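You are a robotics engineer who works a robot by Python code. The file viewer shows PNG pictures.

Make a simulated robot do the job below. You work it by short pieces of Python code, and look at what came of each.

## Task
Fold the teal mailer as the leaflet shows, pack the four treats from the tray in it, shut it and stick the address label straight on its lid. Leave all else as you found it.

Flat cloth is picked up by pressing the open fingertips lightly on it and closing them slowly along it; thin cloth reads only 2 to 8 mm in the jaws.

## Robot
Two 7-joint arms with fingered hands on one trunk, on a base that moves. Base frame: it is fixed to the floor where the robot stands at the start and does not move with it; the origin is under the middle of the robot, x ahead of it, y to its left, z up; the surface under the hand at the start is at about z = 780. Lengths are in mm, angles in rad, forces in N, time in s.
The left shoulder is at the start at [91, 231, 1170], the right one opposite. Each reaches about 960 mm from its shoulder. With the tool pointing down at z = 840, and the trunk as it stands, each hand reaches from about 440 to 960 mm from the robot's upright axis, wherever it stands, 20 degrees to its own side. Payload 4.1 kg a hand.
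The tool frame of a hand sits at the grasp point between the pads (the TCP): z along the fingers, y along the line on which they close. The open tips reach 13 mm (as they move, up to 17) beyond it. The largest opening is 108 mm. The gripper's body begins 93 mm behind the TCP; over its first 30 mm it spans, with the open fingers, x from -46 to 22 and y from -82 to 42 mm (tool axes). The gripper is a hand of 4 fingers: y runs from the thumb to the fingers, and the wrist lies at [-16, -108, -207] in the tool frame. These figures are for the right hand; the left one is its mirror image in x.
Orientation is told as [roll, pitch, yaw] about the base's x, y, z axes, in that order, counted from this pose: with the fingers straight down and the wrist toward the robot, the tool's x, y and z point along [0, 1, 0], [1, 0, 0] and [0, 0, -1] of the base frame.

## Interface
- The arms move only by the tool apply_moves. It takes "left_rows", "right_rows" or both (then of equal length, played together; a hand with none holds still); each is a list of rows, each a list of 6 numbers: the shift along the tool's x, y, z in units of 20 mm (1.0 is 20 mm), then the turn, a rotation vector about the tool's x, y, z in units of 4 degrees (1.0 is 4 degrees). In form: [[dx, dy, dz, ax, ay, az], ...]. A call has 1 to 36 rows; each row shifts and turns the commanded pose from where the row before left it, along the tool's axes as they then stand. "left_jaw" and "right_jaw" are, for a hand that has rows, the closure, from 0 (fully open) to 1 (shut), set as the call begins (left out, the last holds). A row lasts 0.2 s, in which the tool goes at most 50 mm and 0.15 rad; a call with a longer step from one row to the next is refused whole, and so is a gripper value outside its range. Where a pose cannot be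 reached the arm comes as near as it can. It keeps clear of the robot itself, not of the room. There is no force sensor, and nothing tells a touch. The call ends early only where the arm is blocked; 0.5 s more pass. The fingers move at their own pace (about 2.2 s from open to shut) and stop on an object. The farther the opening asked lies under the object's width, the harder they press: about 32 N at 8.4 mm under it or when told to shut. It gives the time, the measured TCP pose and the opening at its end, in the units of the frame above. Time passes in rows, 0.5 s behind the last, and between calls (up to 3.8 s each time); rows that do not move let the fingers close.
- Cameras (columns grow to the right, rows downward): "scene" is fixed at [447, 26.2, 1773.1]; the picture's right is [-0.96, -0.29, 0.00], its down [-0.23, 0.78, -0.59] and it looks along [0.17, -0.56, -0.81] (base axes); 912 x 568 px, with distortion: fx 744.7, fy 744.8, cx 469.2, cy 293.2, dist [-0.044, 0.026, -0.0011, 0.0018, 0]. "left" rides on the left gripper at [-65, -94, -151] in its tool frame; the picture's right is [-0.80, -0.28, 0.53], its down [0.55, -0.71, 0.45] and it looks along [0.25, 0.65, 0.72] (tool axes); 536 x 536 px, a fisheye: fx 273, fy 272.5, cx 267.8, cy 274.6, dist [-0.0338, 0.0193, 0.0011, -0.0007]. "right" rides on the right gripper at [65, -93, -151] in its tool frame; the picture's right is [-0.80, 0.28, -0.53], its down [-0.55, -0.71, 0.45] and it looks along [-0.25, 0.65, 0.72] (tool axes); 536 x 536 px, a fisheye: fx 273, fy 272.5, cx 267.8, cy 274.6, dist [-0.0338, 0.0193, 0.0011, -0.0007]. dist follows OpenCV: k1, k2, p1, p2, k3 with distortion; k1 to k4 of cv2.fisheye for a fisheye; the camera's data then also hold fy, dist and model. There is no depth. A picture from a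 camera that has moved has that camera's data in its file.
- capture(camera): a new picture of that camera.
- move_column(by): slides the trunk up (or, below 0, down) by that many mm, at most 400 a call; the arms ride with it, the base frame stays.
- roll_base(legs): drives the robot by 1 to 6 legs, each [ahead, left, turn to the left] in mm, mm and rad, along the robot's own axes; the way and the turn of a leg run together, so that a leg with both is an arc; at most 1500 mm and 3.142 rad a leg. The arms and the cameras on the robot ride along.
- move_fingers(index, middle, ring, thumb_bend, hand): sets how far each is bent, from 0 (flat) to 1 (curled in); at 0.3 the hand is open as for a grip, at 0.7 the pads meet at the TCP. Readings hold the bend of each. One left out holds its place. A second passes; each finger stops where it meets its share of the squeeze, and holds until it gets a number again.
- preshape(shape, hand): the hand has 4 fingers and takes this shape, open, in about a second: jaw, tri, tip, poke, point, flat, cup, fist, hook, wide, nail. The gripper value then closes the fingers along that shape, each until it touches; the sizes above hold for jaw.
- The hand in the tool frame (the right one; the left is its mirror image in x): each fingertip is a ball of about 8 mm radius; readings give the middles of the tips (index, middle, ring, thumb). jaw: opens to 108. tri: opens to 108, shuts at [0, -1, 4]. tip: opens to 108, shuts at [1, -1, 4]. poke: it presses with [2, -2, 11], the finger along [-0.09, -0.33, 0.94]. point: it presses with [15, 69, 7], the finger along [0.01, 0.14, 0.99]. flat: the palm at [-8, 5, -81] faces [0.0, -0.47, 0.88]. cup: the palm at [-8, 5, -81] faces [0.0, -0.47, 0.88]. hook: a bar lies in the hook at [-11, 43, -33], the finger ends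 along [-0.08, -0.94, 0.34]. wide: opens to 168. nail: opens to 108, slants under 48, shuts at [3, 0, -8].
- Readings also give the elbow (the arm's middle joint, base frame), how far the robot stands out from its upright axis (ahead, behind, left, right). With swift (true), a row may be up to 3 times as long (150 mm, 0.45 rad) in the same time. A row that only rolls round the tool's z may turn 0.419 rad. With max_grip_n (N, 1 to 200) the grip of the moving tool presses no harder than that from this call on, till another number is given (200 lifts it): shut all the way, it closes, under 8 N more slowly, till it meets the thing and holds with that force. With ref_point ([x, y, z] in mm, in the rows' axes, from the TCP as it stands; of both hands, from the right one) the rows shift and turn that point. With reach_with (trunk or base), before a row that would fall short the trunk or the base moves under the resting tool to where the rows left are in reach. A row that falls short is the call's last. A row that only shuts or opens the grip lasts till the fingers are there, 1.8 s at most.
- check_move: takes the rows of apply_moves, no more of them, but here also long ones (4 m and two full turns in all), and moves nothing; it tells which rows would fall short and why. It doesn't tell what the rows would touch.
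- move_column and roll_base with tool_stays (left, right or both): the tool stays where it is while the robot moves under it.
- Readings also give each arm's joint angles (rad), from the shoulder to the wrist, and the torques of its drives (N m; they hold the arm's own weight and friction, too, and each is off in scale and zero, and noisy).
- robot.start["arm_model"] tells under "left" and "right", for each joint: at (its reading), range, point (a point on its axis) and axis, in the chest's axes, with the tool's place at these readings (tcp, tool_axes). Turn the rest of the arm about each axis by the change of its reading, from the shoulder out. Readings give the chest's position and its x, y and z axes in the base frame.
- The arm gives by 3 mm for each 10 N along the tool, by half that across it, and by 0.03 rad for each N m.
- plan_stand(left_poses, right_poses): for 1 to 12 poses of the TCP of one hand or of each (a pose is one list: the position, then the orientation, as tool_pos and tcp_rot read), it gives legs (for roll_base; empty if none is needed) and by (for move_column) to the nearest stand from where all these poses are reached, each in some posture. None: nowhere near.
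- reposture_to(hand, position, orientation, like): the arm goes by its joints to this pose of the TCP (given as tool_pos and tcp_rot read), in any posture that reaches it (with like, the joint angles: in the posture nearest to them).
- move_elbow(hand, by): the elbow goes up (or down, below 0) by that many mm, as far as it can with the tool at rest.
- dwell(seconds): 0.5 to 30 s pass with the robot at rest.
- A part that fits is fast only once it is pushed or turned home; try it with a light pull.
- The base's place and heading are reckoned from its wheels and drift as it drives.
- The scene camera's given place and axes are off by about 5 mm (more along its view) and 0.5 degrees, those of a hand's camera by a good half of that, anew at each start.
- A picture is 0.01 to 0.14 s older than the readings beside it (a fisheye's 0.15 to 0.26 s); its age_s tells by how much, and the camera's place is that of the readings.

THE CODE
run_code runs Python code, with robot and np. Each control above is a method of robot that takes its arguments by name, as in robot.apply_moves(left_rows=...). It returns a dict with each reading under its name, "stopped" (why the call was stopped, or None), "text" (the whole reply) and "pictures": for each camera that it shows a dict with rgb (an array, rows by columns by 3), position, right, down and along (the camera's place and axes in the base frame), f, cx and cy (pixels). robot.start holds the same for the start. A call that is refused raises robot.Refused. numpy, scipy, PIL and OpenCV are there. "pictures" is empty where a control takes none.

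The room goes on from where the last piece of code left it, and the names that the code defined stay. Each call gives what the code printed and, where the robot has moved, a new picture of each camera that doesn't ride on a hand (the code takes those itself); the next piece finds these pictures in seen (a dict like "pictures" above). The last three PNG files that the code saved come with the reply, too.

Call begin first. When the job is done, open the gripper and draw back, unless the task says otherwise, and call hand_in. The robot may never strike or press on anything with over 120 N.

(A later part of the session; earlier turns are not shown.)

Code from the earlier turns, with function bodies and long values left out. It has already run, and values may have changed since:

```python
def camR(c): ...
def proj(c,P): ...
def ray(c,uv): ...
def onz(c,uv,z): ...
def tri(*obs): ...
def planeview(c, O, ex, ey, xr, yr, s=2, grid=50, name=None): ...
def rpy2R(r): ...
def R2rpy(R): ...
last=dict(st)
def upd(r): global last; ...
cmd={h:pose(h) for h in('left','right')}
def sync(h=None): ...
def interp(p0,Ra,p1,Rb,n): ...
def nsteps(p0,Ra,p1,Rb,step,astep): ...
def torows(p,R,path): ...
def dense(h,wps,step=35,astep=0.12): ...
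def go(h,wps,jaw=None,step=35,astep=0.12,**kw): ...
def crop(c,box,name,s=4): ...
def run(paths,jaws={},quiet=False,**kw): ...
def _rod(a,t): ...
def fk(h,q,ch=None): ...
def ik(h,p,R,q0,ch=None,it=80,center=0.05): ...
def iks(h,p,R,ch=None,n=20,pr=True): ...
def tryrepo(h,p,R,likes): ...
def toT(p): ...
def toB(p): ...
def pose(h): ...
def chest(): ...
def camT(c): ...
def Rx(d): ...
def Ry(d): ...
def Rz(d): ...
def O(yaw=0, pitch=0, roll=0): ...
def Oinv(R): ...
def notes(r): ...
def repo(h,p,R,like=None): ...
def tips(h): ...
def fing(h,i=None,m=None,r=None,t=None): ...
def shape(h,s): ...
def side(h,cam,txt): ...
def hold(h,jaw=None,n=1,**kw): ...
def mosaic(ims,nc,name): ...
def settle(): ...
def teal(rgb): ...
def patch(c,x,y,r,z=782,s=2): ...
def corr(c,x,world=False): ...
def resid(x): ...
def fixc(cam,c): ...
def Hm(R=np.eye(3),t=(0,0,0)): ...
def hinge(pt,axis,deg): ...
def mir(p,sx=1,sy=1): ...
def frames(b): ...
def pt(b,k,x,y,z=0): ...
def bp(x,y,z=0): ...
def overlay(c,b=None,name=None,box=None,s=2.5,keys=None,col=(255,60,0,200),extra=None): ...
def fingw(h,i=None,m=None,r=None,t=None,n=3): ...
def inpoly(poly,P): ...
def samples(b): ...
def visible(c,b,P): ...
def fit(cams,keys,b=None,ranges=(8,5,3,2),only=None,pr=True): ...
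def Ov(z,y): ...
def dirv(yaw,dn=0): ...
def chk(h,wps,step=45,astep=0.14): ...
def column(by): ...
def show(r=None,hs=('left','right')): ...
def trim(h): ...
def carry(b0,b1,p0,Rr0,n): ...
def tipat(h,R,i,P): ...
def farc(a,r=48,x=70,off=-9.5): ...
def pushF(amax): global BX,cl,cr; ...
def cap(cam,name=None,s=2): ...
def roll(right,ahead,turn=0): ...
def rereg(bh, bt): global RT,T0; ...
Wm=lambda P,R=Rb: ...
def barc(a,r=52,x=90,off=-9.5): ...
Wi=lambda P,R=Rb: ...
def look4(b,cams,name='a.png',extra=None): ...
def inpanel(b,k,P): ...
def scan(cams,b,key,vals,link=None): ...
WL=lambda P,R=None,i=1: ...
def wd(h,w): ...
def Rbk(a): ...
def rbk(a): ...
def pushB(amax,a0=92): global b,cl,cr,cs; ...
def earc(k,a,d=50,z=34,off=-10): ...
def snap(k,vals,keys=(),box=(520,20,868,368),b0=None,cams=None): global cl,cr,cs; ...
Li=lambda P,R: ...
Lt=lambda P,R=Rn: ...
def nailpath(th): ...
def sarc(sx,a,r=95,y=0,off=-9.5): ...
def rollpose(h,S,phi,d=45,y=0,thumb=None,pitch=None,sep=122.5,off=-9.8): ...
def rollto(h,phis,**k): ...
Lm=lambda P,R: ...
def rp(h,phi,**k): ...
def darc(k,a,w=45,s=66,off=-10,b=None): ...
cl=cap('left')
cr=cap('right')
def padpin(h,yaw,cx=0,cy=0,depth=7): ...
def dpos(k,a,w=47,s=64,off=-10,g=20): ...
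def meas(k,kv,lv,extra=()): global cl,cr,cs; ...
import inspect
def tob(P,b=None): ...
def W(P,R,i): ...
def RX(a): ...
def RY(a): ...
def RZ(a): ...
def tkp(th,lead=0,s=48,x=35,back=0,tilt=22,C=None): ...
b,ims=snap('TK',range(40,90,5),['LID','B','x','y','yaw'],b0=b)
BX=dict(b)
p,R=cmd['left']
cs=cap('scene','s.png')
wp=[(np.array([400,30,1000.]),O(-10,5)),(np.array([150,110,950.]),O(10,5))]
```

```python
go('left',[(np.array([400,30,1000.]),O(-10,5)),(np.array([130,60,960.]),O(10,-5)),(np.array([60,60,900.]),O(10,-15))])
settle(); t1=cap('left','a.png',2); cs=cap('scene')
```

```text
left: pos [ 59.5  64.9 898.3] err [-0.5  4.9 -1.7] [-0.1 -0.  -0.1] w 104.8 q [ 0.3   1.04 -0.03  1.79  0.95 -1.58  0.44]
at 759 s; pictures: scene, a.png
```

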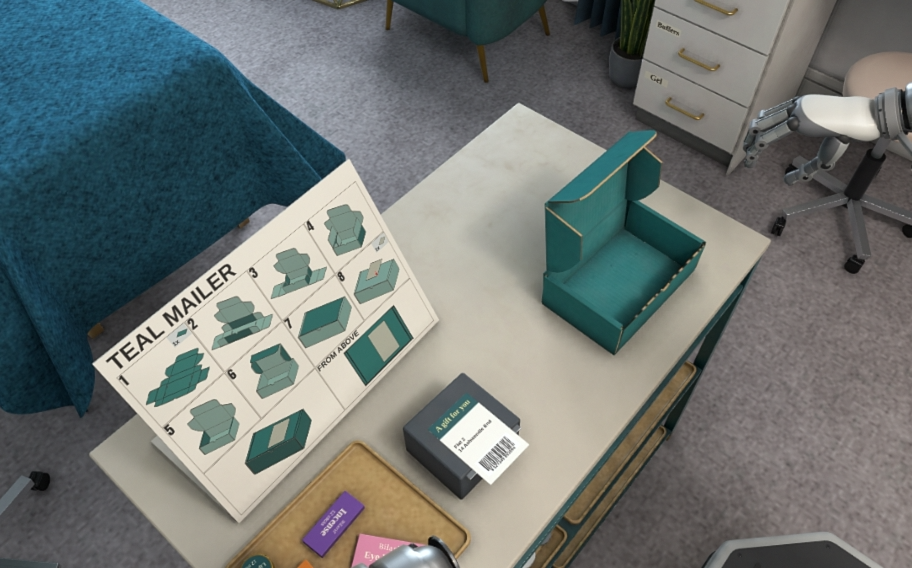

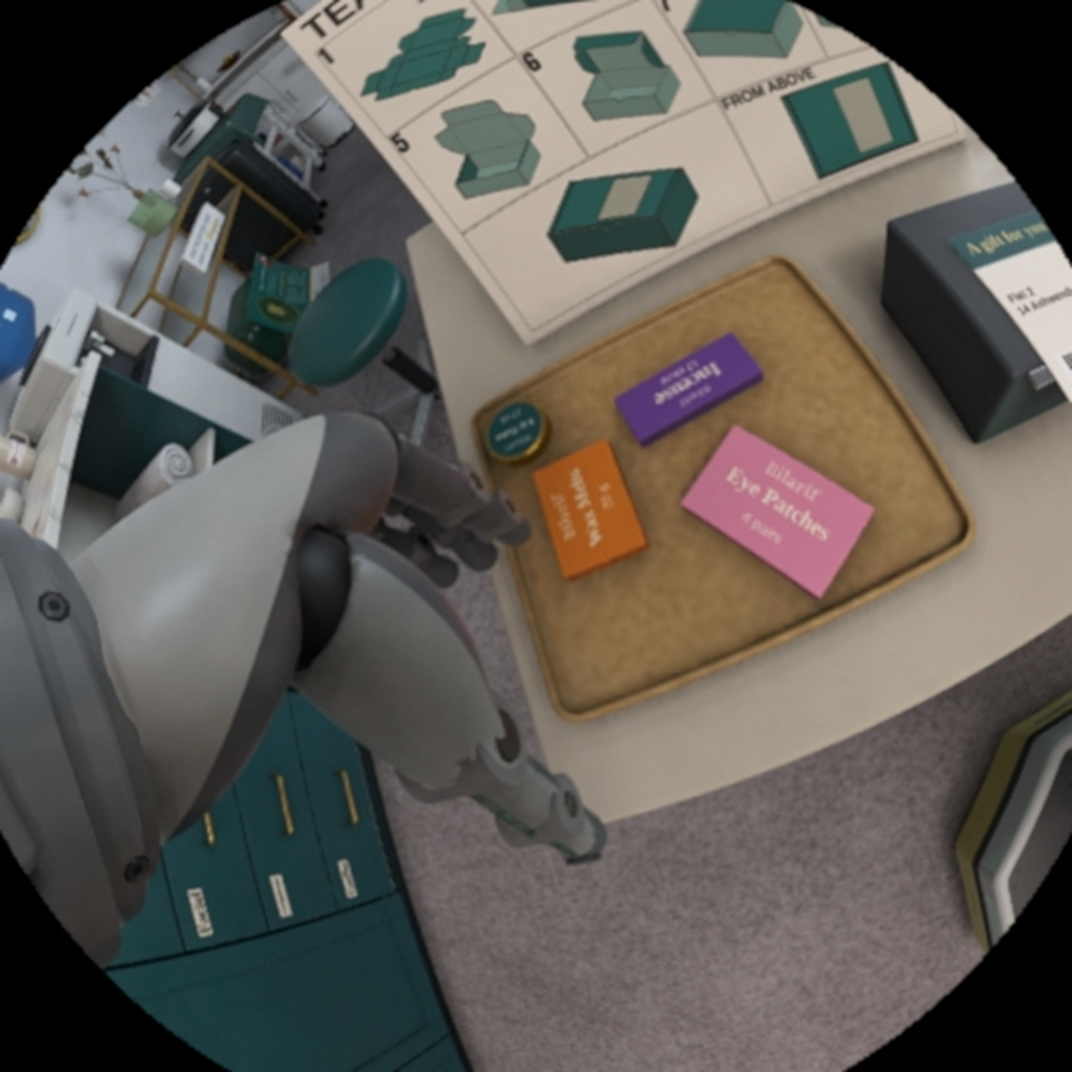

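```python
go('left',[(np.array([40,20,880.]),O(0,10)),(np.array([20,20,850.]),O(-5,25))])
settle(); t2=cap('left','a.png',2)
go('left',[(np.array([100,60,920.]),O(20,10)),(np.array([120,130,880.]),O(45,0))])
settle(); t3=cap('left','b.png',2)
```

```text
left: pos [ 23.   21.1 848.4] err [ 3.   1.1 -1.6] [ 0.   0.1 -0.3] w 104.8 q [-0.24  0.82  0.35  1.93  1.05 -0.77 -0.18]
left: pos [118.5 132.5 881.9] err [-1.5  2.5  1.9] [-0.2  0.1 -0. ] w 104.8 q [ 0.42  0.62 -0.06  1.78  0.15 -1.74  0.91]
at 765 s; pictures: scene, a.png, b.png
```

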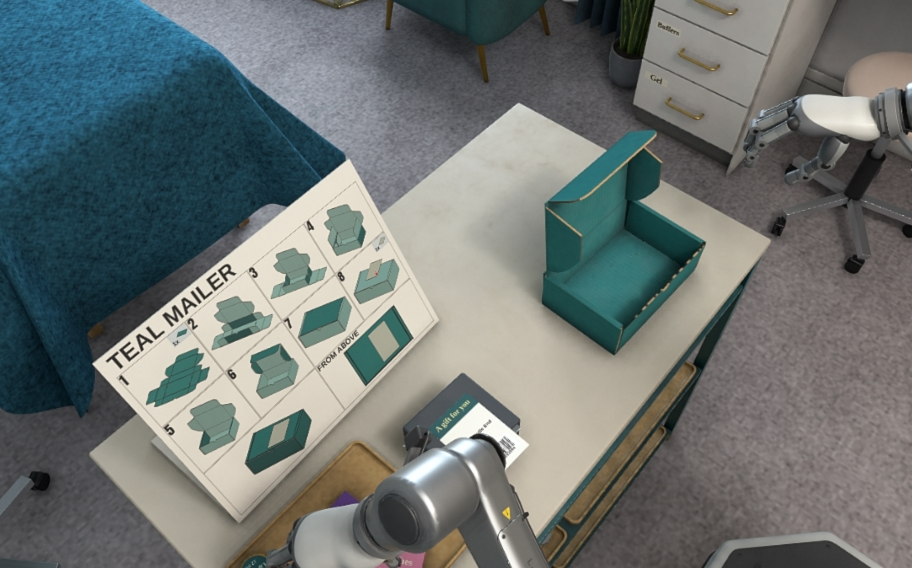

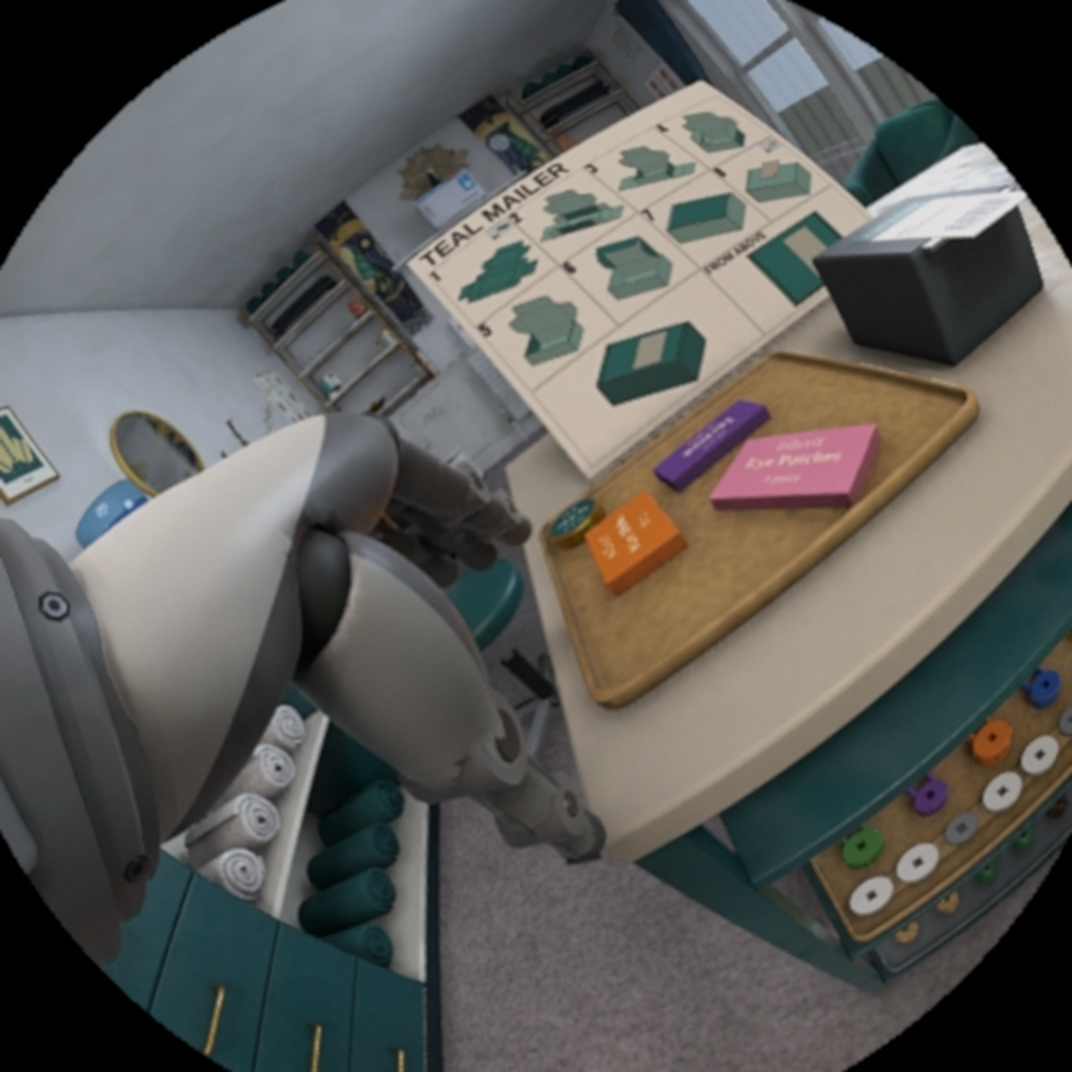

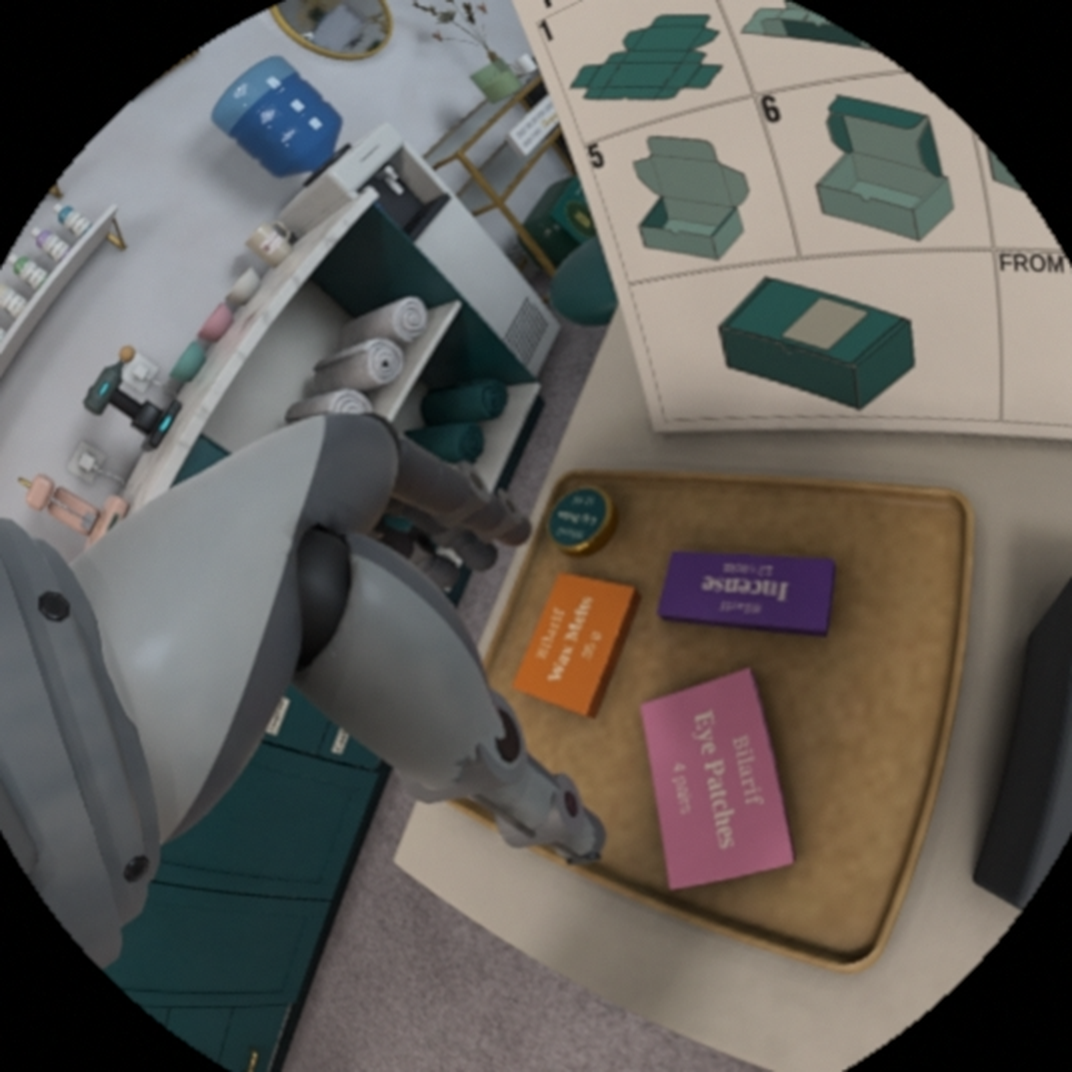

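```python
def T2(*obs): return tri(*[(c,(np.array(uv)+0.5)/2-0.5) for c,uv in obs])
D={'pink':[[(737,425),(874,510),(821,596),(682,501)],[(748,435),(879,425),(850,491),(711,498)],[(751,669),(793,861),(671,889),(641,705)]],
'orange':[[(533,473),(610,440),(647,541),(564,577)],[(585,538),(646,493),(681,534),(611,581)],[(561,574),(636,588),(590,715),(514,684)]],
'purple':[[(616,400),(732,333),(761,373),(640,440)],[(654,470),(740,401),(765,404),(671,483)],[(672,551),(835,559),(829,625),(659,609)]],
'tin':[[(514,431)],[(573,520)],[(579,517)]]}
TR={}
for k,v in D.items():
    out=[T2((t1,a),(t2,b_),(t3,c)) for a,b_,c in zip(*v)]
    print(k,out if k=='tin' else '')
    P=np.array([o[0] if isinstance(o,tuple) else o for o in out]); TR[k]=P
    print(P.round(1),P.mean(0).round(1))
    if len(P)==4:
        for i in range(4):
            d=P[(i+1)%4]-P[i]; print('   ',np.linalg.norm(d[:2]).round(1),np.degrees(np.arctan2(d[1],d[0])).round(1))
ims=[planeview(c,np.array([0,0,798.]),np.array([1.,0,0]),np.array([0,1.,0]),(0,290),(40,320),2.5,20) for c in (t1,t3)]
mosaic(ims,2,'a.png')
```

```text
pink 
[[167.1 164.5 796.5]
 [212.4  89.1 792.5]
 [166.5  61.2 794.2]
 [120.4 137.7 793.8]] [166.6 113.1 794.2]
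    87.9 -59.0
    53.7 -148.6
    89.4 121.1
    53.9 29.8
orange 
[[ 45.8 196.5 793.3]
 [ 96.3 194.  793.6]
 [ 94.4 126.  793.1]
 [ 46.1 127.2 795.9]] [ 70.7 160.9 794. ]
    50.5 -2.9
    68.0 -91.6
    48.4 178.6
    69.3 90.2
purple 
[[110.6 216.7 794. ]
 [194.3 223.8 792.6]
 [196.9 190.4 793.6]
 [112.5 185.2 792.8]] [153.6 204.1 793.2]
    84.0 4.9
    33.5 -85.5
    84.6 -176.5
    31.5 93.5
tin [(array([ 43.5707943, 232.5544789, 793.6435726]), [1.3491129908308808, 0.47850546006692296, 1.0130492537308284])]
[[ 43.6 232.6 793.6]] [ 43.6 232.6 793.6]
at 765 s; pictures: a.png
```

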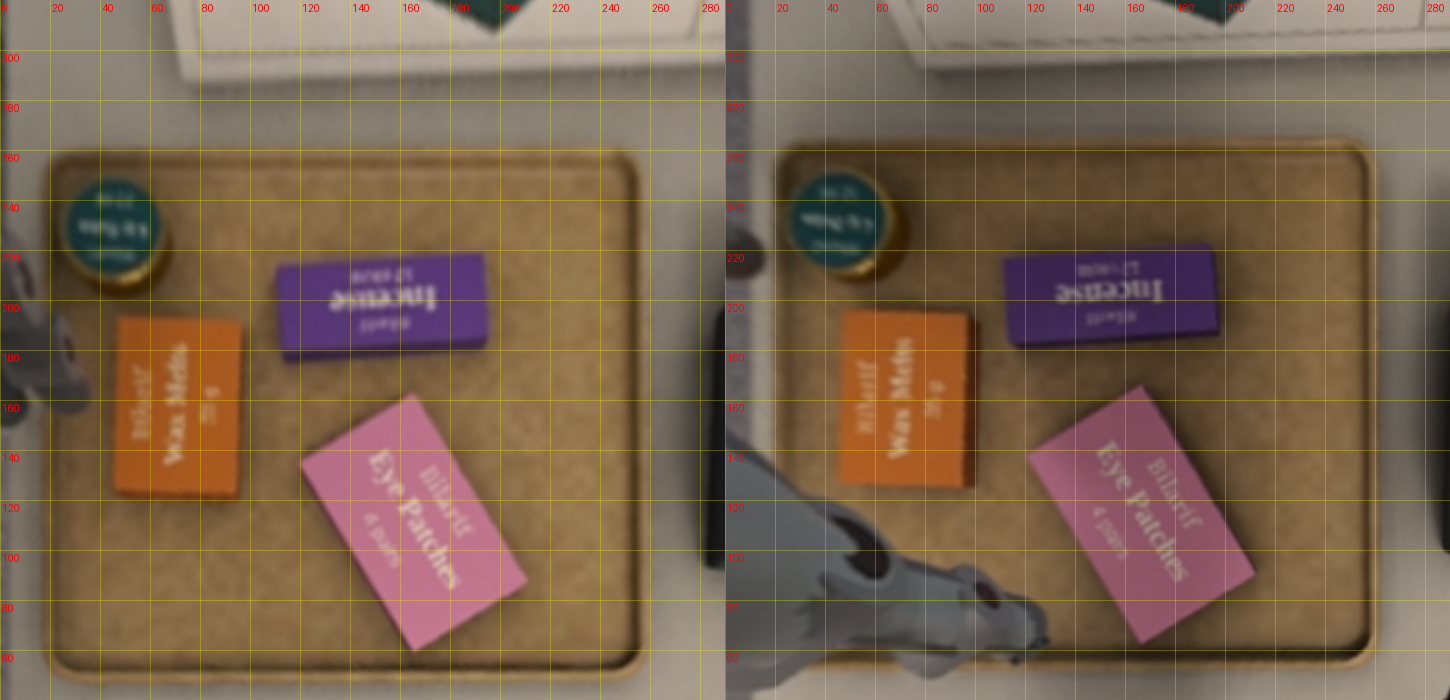

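```python
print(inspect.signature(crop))
from PIL import Image, ImageDraw
def zoom(c,box,s,pts=(),name=None):
    im=Image.fromarray(np.asarray(c['rgb']).astype(np.uint8)).crop(box).resize(((box[2]-box[0])*s,(box[3]-box[1])*s),Image.BICUBIC)
    d=ImageDraw.Draw(im)
    for P in pts:
        u,v=np.ravel(proj(c,np.array(P,float)))[:2]
        x,y=(u+0.5-box[0])*s,(v+0.5-box[1])*s
        d.ellipse([x-2,y-2,x+2,y+2],fill=(0,255,0))
    if name: im.save(name)
    return im
pts=[]
for k in ('pink','orange','purple'):
    for P in TR[k]:
        for z in (794,789,784,779): pts.append([P[0],P[1],z])
zoom(t2,(260,165,500,365),6,pts,'a.png')
zoom(t3,(240,220,500,500),5,pts,'b.png')
```

```text
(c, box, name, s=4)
at 765 s; pictures: a.png, b.png
```

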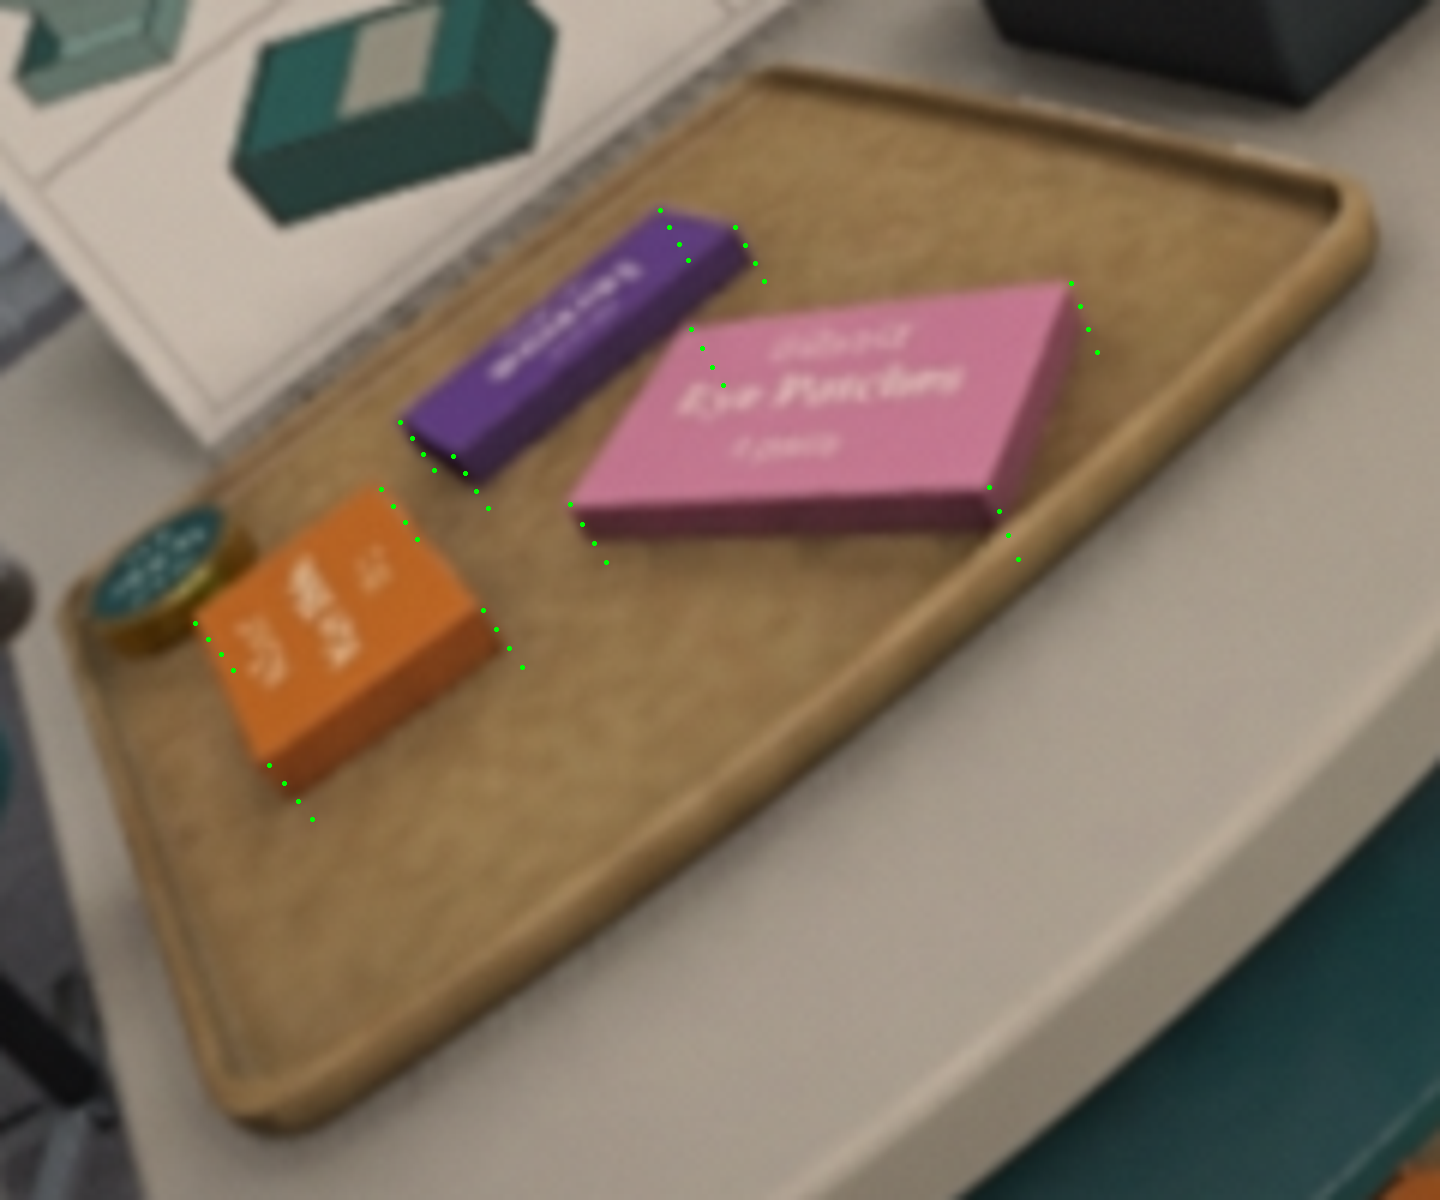

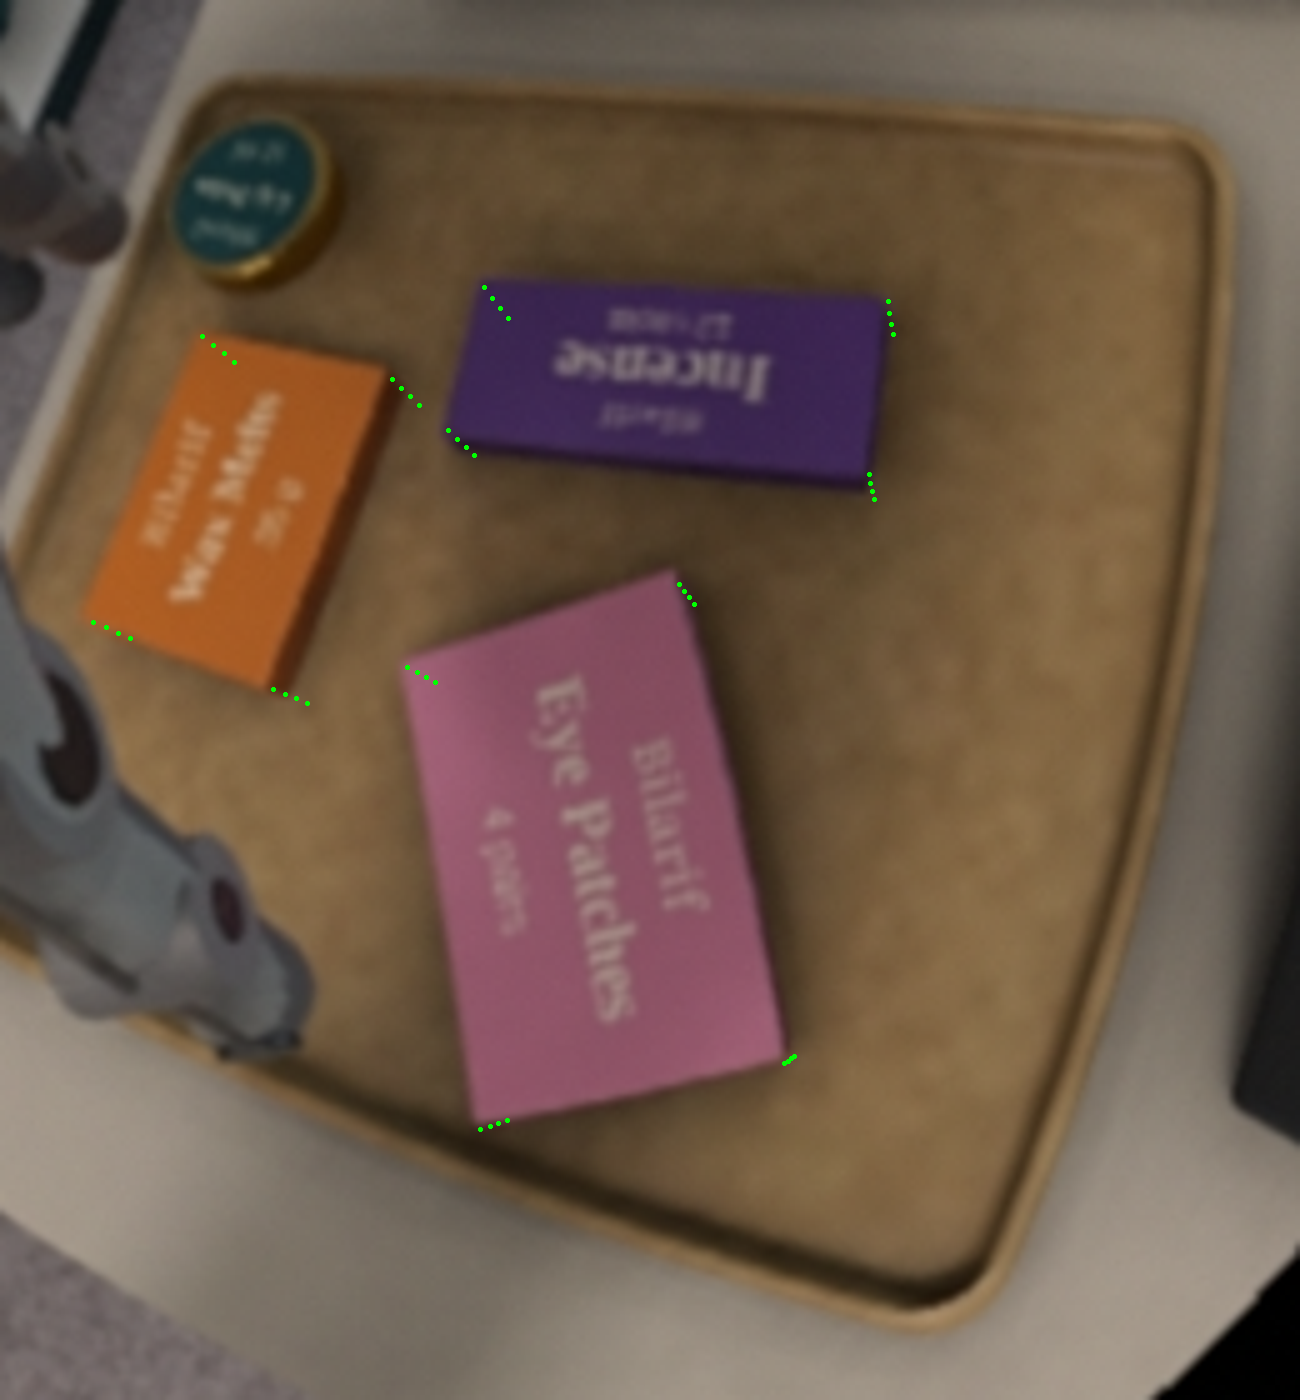

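```python
go('left',[(np.array([150,100,900.]),O(10,0))])
am=robot.start['arm_model']['left']
print([j['range'] for j in (am['joints'] if 'joints' in am else am)] if not isinstance(am,dict) or 'joints' in am else am.keys())
def tiptool(h,n=1):
    p,R=pose(h); return (tips(h)-p)@R
for j in (0.2,0.35,0.5,0.6,0.7):
    hold('left',j,2)
    A=[tiptool('left')]
    for i in range(3):
        hold('left',j,1); A.append(tiptool('left'))
    print(j,last['left_grip_width'],np.mean(A,0).round(1).tolist())
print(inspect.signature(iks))
```

```text
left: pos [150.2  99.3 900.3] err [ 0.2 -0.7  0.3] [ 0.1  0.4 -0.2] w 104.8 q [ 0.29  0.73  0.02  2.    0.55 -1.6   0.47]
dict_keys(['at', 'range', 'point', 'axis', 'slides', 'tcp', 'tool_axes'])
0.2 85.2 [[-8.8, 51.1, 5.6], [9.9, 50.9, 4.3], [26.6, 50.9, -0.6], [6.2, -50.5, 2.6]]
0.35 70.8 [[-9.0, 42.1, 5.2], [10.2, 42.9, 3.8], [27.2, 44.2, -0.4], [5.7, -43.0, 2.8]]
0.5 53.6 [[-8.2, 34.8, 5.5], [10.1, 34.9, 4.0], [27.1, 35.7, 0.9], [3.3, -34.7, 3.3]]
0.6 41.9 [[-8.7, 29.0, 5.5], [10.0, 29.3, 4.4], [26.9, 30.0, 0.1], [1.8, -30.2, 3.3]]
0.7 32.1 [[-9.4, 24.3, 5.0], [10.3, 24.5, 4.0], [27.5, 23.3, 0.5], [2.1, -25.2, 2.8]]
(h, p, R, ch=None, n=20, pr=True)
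at 777 s; pictures: scene
```

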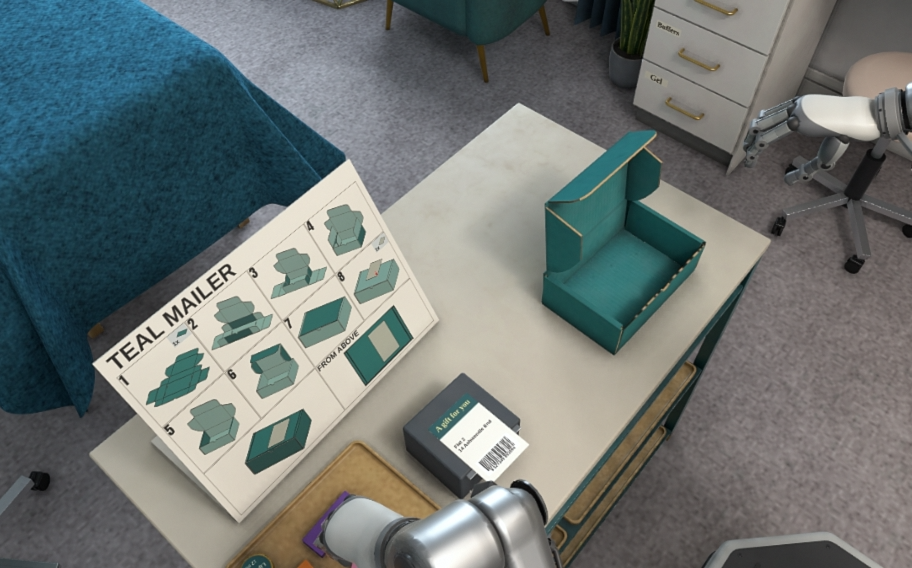

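```python
print(np.round(am['range'],2).tolist())
for nm,P,ys in (('pink',(166.6,113.1,797),(-59,31,121)),('orange',(70.7,160.9,797),(-91,-1,89)),('purple',(153.6,204.1,797),(4,)),('tin',(44,233,797),(-45,))):
    for y in ys:
        print(nm,y,wd('left',(np.array(P),O(y,2))))
        iks('left',np.array(P,float),O(y,2),n=8)
```

```text
[[-1.15, 2.97], [-0.4, 2.57], [-2.57, 2.57], [0.03, 2.51], [-2.86, 2.86], [-2.01, 2.01], [-3.0, 3.0]]
pink -59 613
left [ 0.75  1.26 -1.19  1.17 -0.74  0.84  1.66] margin 1.13 elbow [  39. -245. 1115.] wrist [  59.   67. 1000.]
left [ 0.45  1.07 -0.4   1.52  1.64 -1.13 -0.86] margin 0.87 elbow [  54. -275. 1030.] wrist [  59.   68. 1000.]
left [1.49 0.27 2.41 1.51 1.97 1.63 0.47] margin 0.16 elbow [ 351.  -30. 1154.] wrist [  59.   68. 1000.]
left [ 1.61  1.07 -2.51  1.22 -2.76 -0.71 -1.96] margin 0.06 elbow [ 131. -123. 1267.] wrist [  59.   68. 1000.]
pink 31 496
left [ 0.32  0.97 -0.56  1.88  0.34 -1.34  1.27] margin 0.63 elbow [  74. -304.  976.] wrist [ 212.    6. 1000.]
left [ 1.    1.33 -1.36  1.69 -2.39  0.98 -1.64] margin 0.47 elbow [  43. -222. 1175.] wrist [ 212.    6. 1000.]
left [ 0.57 -0.16  0.69  1.74 -0.41 -1.39 -0.08] margin 0.24 elbow [ 434. -210.  871.] wrist [ 212.    6. 1000.]
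left [ 1.19 -0.34  1.91  1.92  2.72  1.09  2.05] margin 0.06 elbow [ 532. -111. 1013.] wrist [ 212.    6. 1000.]
pink 121 620
left [ 1.35  0.93 -1.82  1.08 -1.66  1.58 -0.6 ] margin 0.43 elbow [ 160.  -94. 1183.] wrist [ 274.  159. 1000.]
left [ 0.95 -0.17  1.05  1.08 -1.42 -1.64  1.57] margin 0.24 elbow [ 458. -115.  965.] wrist [ 274.  159. 1000.]
left [ 1.4  -0.23  1.86  1.5   1.22  1.15 -1.92] margin 0.17 elbow [ 515.  -69. 1088.] wrist [ 274.  159. 1000.]
orange -91 757
orange -1 599
left [ 0.34  0.95 -0.26  1.53  0.85 -0.98  0.23] margin 0.99 elbow [  73. -296.  983.] wrist [  53.   46. 1000.]
left [ 0.46  1.2  -0.69  1.55  0.96 -0.71  0.48] margin 0.96 elbow [  34. -291. 1064.] wrist [  53.   46. 1000.]
left [1.34 0.17 2.23 1.5  2.54 1.27 1.33] margin 0.32 elbow [ 370.  -42. 1092.] wrist [  53.   46. 1000.]
orange 89 626
left [ 1.28  1.06 -1.73  1.06 -1.97  1.29 -1.14] margin 0.72 elbow [ 119. -126. 1183.] wrist [ 186.  143. 1000.]
left [ 0.83  0.04  0.82  1.06 -1.04 -1.39  1.07] margin 0.44 elbow [ 376. -124.  941.] wrist [ 186.  143. 1000.]
left [ 0.85 -0.01  1.08  1.45  2.06  1.35 -2.51] margin 0.39 elbow [ 392. -125.  940.] wrist [ 186.  143. 1000.]
left [ 0.69  0.89 -0.78  1.35  0.5  -1.74  1.99] margin 0.27 elbow [ 117. -191. 1017.] wrist [ 186.  143. 1000.]
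purple 4 591
left [ 0.57  1.05 -0.76  1.56  0.72 -0.87  0.76] margin 0.95 elbow [  69. -243. 1035.] wrist [ 146.   88. 1000.]
left [ 1.09  1.23 -1.52  1.22 -1.78  0.45 -2.62] margin 0.38 elbow [  66. -187. 1169.] wrist [ 146.   88. 1000.]
left [ 1.34 -0.05  2.11  1.54  2.61  1.15  1.57] margin 0.25 elbow [ 447.  -54. 1073.] wrist [ 146.   88. 1000.]
tin -45 747
at 777 s; pictures: none, as the robot has not moved
```

```python
TL=np.array([[-8.8,43,5.4],[10,43,4],[27,44,0.2],[5.7,-43,2.9]])
for a in (5,-5):
    R=O(-59,1.2)@RY(a); print(a,(TL@R.T)[:,2].round(1))
def G(yaw,pit=1.2): return O(yaw,pit)@RY(-5)
def gp(c,yaw,ztip,xo=4,pit=1.2):
    R=G(yaw,pit); return (np.array([c[0],c[1],ztip])-R@np.array([xo,0,4.0]),R)
cP=(166.6,113.1)
go('left',[gp(cP,-30,870),gp(cP,-59,850),gp(cP,-59,812)],jaw=0.33); trim('left')
print(tips('left').round(1))
cl=cap('left'); 
zoom(cl,(150,200,450,500),4,[list(P[:2])+[794] for P in TR['pink']]+[[t[0],t[1],785] for t in tips('left')],'a.png')
```

```text
5 [-5.2 -2.2  3.1 -3.3]
-5 [-3.7 -4.  -1.6 -4.3]
left: pos [167.6 112.1 816.5] err [-0.8  2.2  0.2] [-0.  -0.1  0.1] w 74.3 q [ 0.44  0.83 -0.04  1.47  1.42 -1.53 -0.84]
[[210.6 123.9 812.6]
 [201.3 140.9 811.4]
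 [192.4 155.3 815.2]
 [128.6  90.4 811. ]]
at 781 s; pictures: scene, a.png
```

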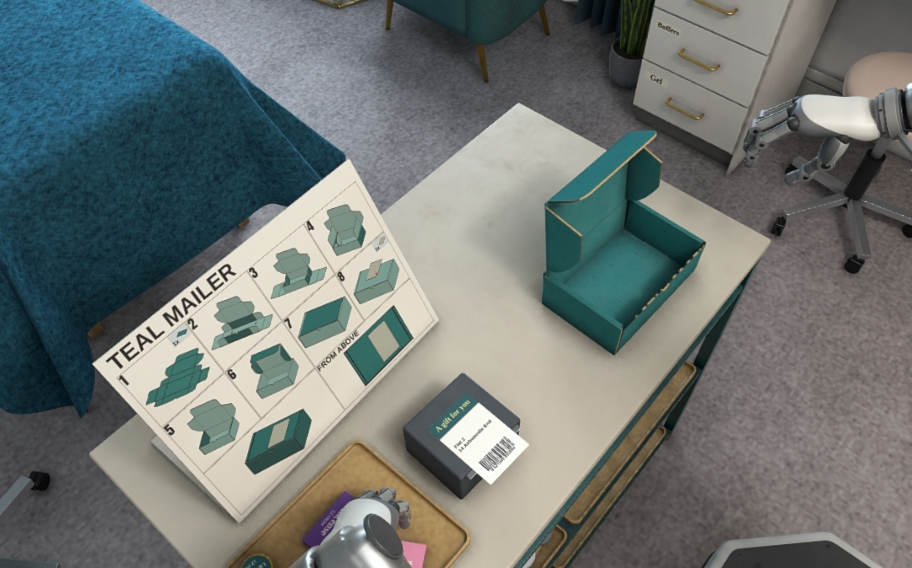

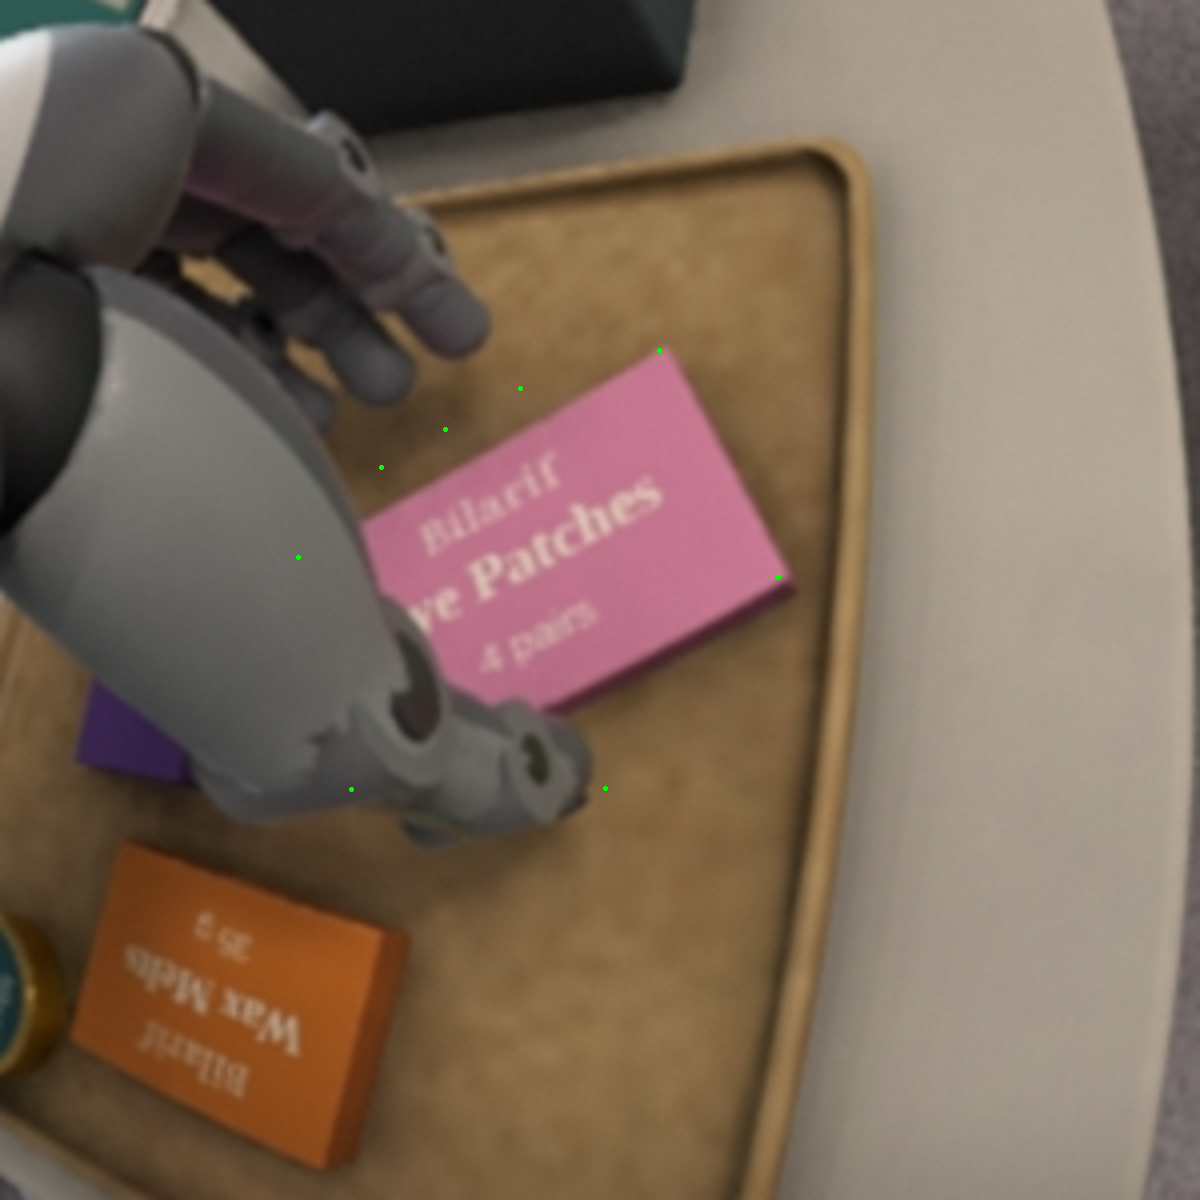

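```python
def rel(h,d,step=20,**kw):
    p,R=cmd[h]; return go(h,[(p+np.array(d,float),R)],step=step,**kw)
def touchdown(h,n=8,dz=1.5,thr=1.2):
    e0=pose(h)[0][2]-cmd[h][0][2]
    for i in range(n):
        rel(h,(0,0,-dz),quiet=True)
        e=pose(h)[0][2]-cmd[h][0][2]
        print('  z',pose(h)[0][2].round(1),'e',round(e-e0,1),'tips',tips(h)[:,2].round(1))
        if e-e0>thr: return True
    return False
rel('left',(0,0,-12),step=6)
touchdown('left',n=8)
```

```text
left: pos [168.7 109.2 804.7] err [ 0.3 -0.7  0.4] [-0.  -0.1 -0.1] w 74.3 q [ 0.42  0.82 -0.04  1.48  1.41 -1.52 -0.85]
  z 802.9 e -0.3 tips [799.8 798.5 802.3 798.1]
  z 800.2 e -1.5 tips [797.1 795.8 799.6 795.4]
  z 799.4 e -0.8 tips [796.3 795.  798.8 794.6]
  z 797.5 e -1.2 tips [794.4 793.1 796.9 792.7]
  z 797.0 e -0.2 tips [793.8 792.6 796.4 793.6]
  z 796.9 e 1.2 tips [793.8 792.6 796.4 793.4]
  z 797.3 e 3.1 tips [793.8 792.8 796.7 792.7]
at 786 s; pictures: scene
```

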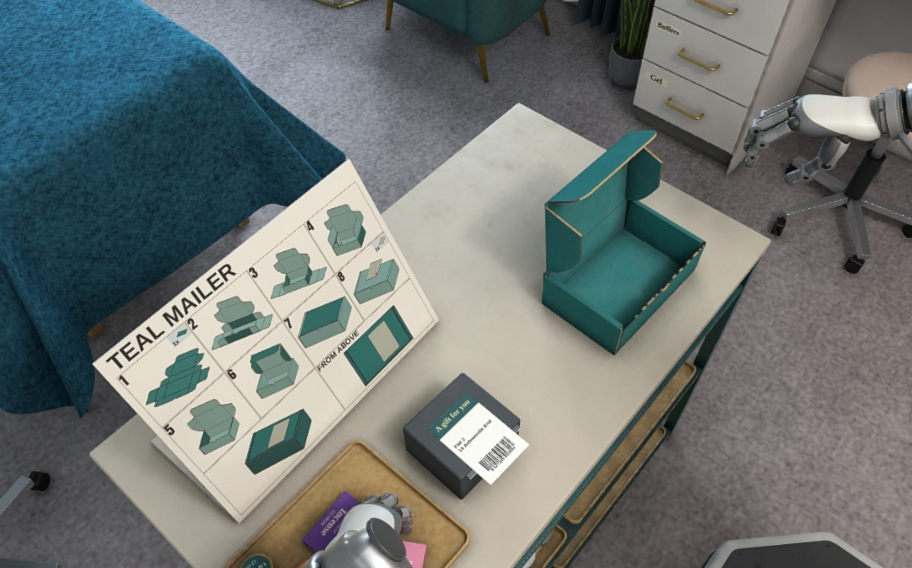

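```python
rel('left',(0,0,3.5))
hold('left',0.9,4,max_grip_n=12)
print(last['left_grip_width'],tips('left').round(1))
rel('left',(0,0,30),step=8)
print(last['left_grip_width'])
cl=cap('left'); zoom(cl,(150,200,450,500),4,[],'a.png')
```

```text
left: pos [171.1 108.5 797.3] err [ 2.7 -1.4 -0. ] [ 0.   0.3 -0.1] w 68.9 q [ 0.42  0.81 -0.05  1.47  1.4  -1.51 -0.86]
50.6 [[205.1 117.  794.7]
 [194.4 133.9 792.5]
 [186.2 148.1 795.5]
 [140.7  93.  793.1]]
left: pos [169.9 109.2 826. ] err [ 1.5 -0.8 -1.3] [ 0.1 -0.1 -0. ] w 50.2 q [ 0.43  0.84 -0.03  1.51  1.43 -1.54 -0.81]
50.2
at 789 s; pictures: scene, a.png
```

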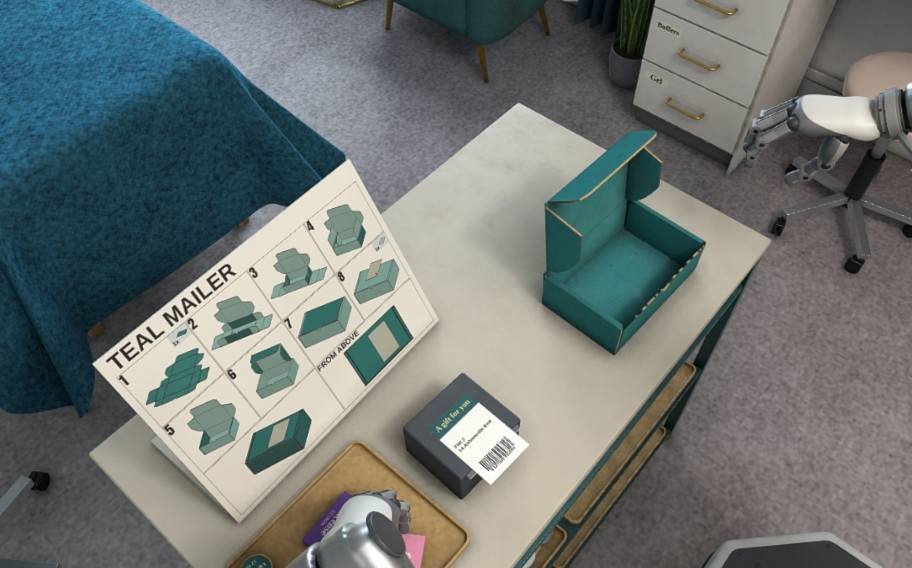

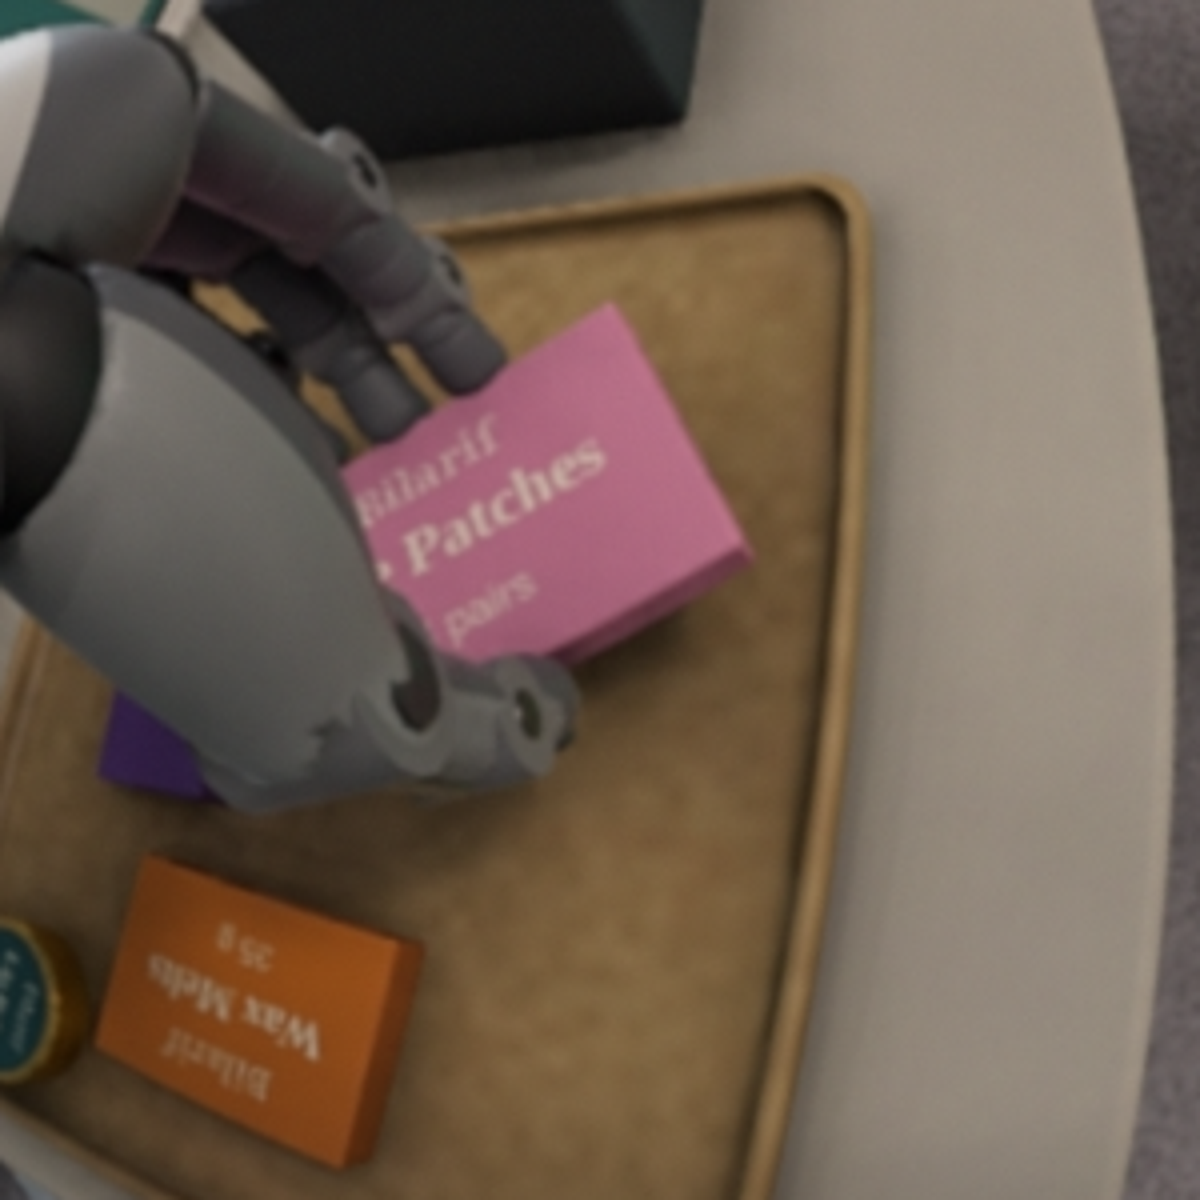

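```python
yb=BX['yaw']
go('left',[(np.array([170,105,900.]),G(-55)),(np.array([300,70,915.]),G(-20)),(np.array([560,60,915.]),G(yb)),(bp(45,-60,125),G(yb))],step=30)
print(last['left_grip_width'])
b,ims=snap('TK',[60,65],['LID','B','x','y','yaw'],b0=BX)
look4(b,[cs,cl,cr])
```

```text
left: pos [779.6  70.2 904.2] err [ 2.3 -3.8 -2.8] [ 0.2  0.1 -0.5] w 49.7 q [ 1.14  0.18 -1.25  1.8   0.46 -1.69  1.64]
49.7
{'TK': 64.3, 'LID': -0.2, 'B': 83.1, 'x': 734.9, 'y': 136.4, 'yaw': -2.3} n 1245 med 0.31
at 796 s; pictures: scene, a.png
```

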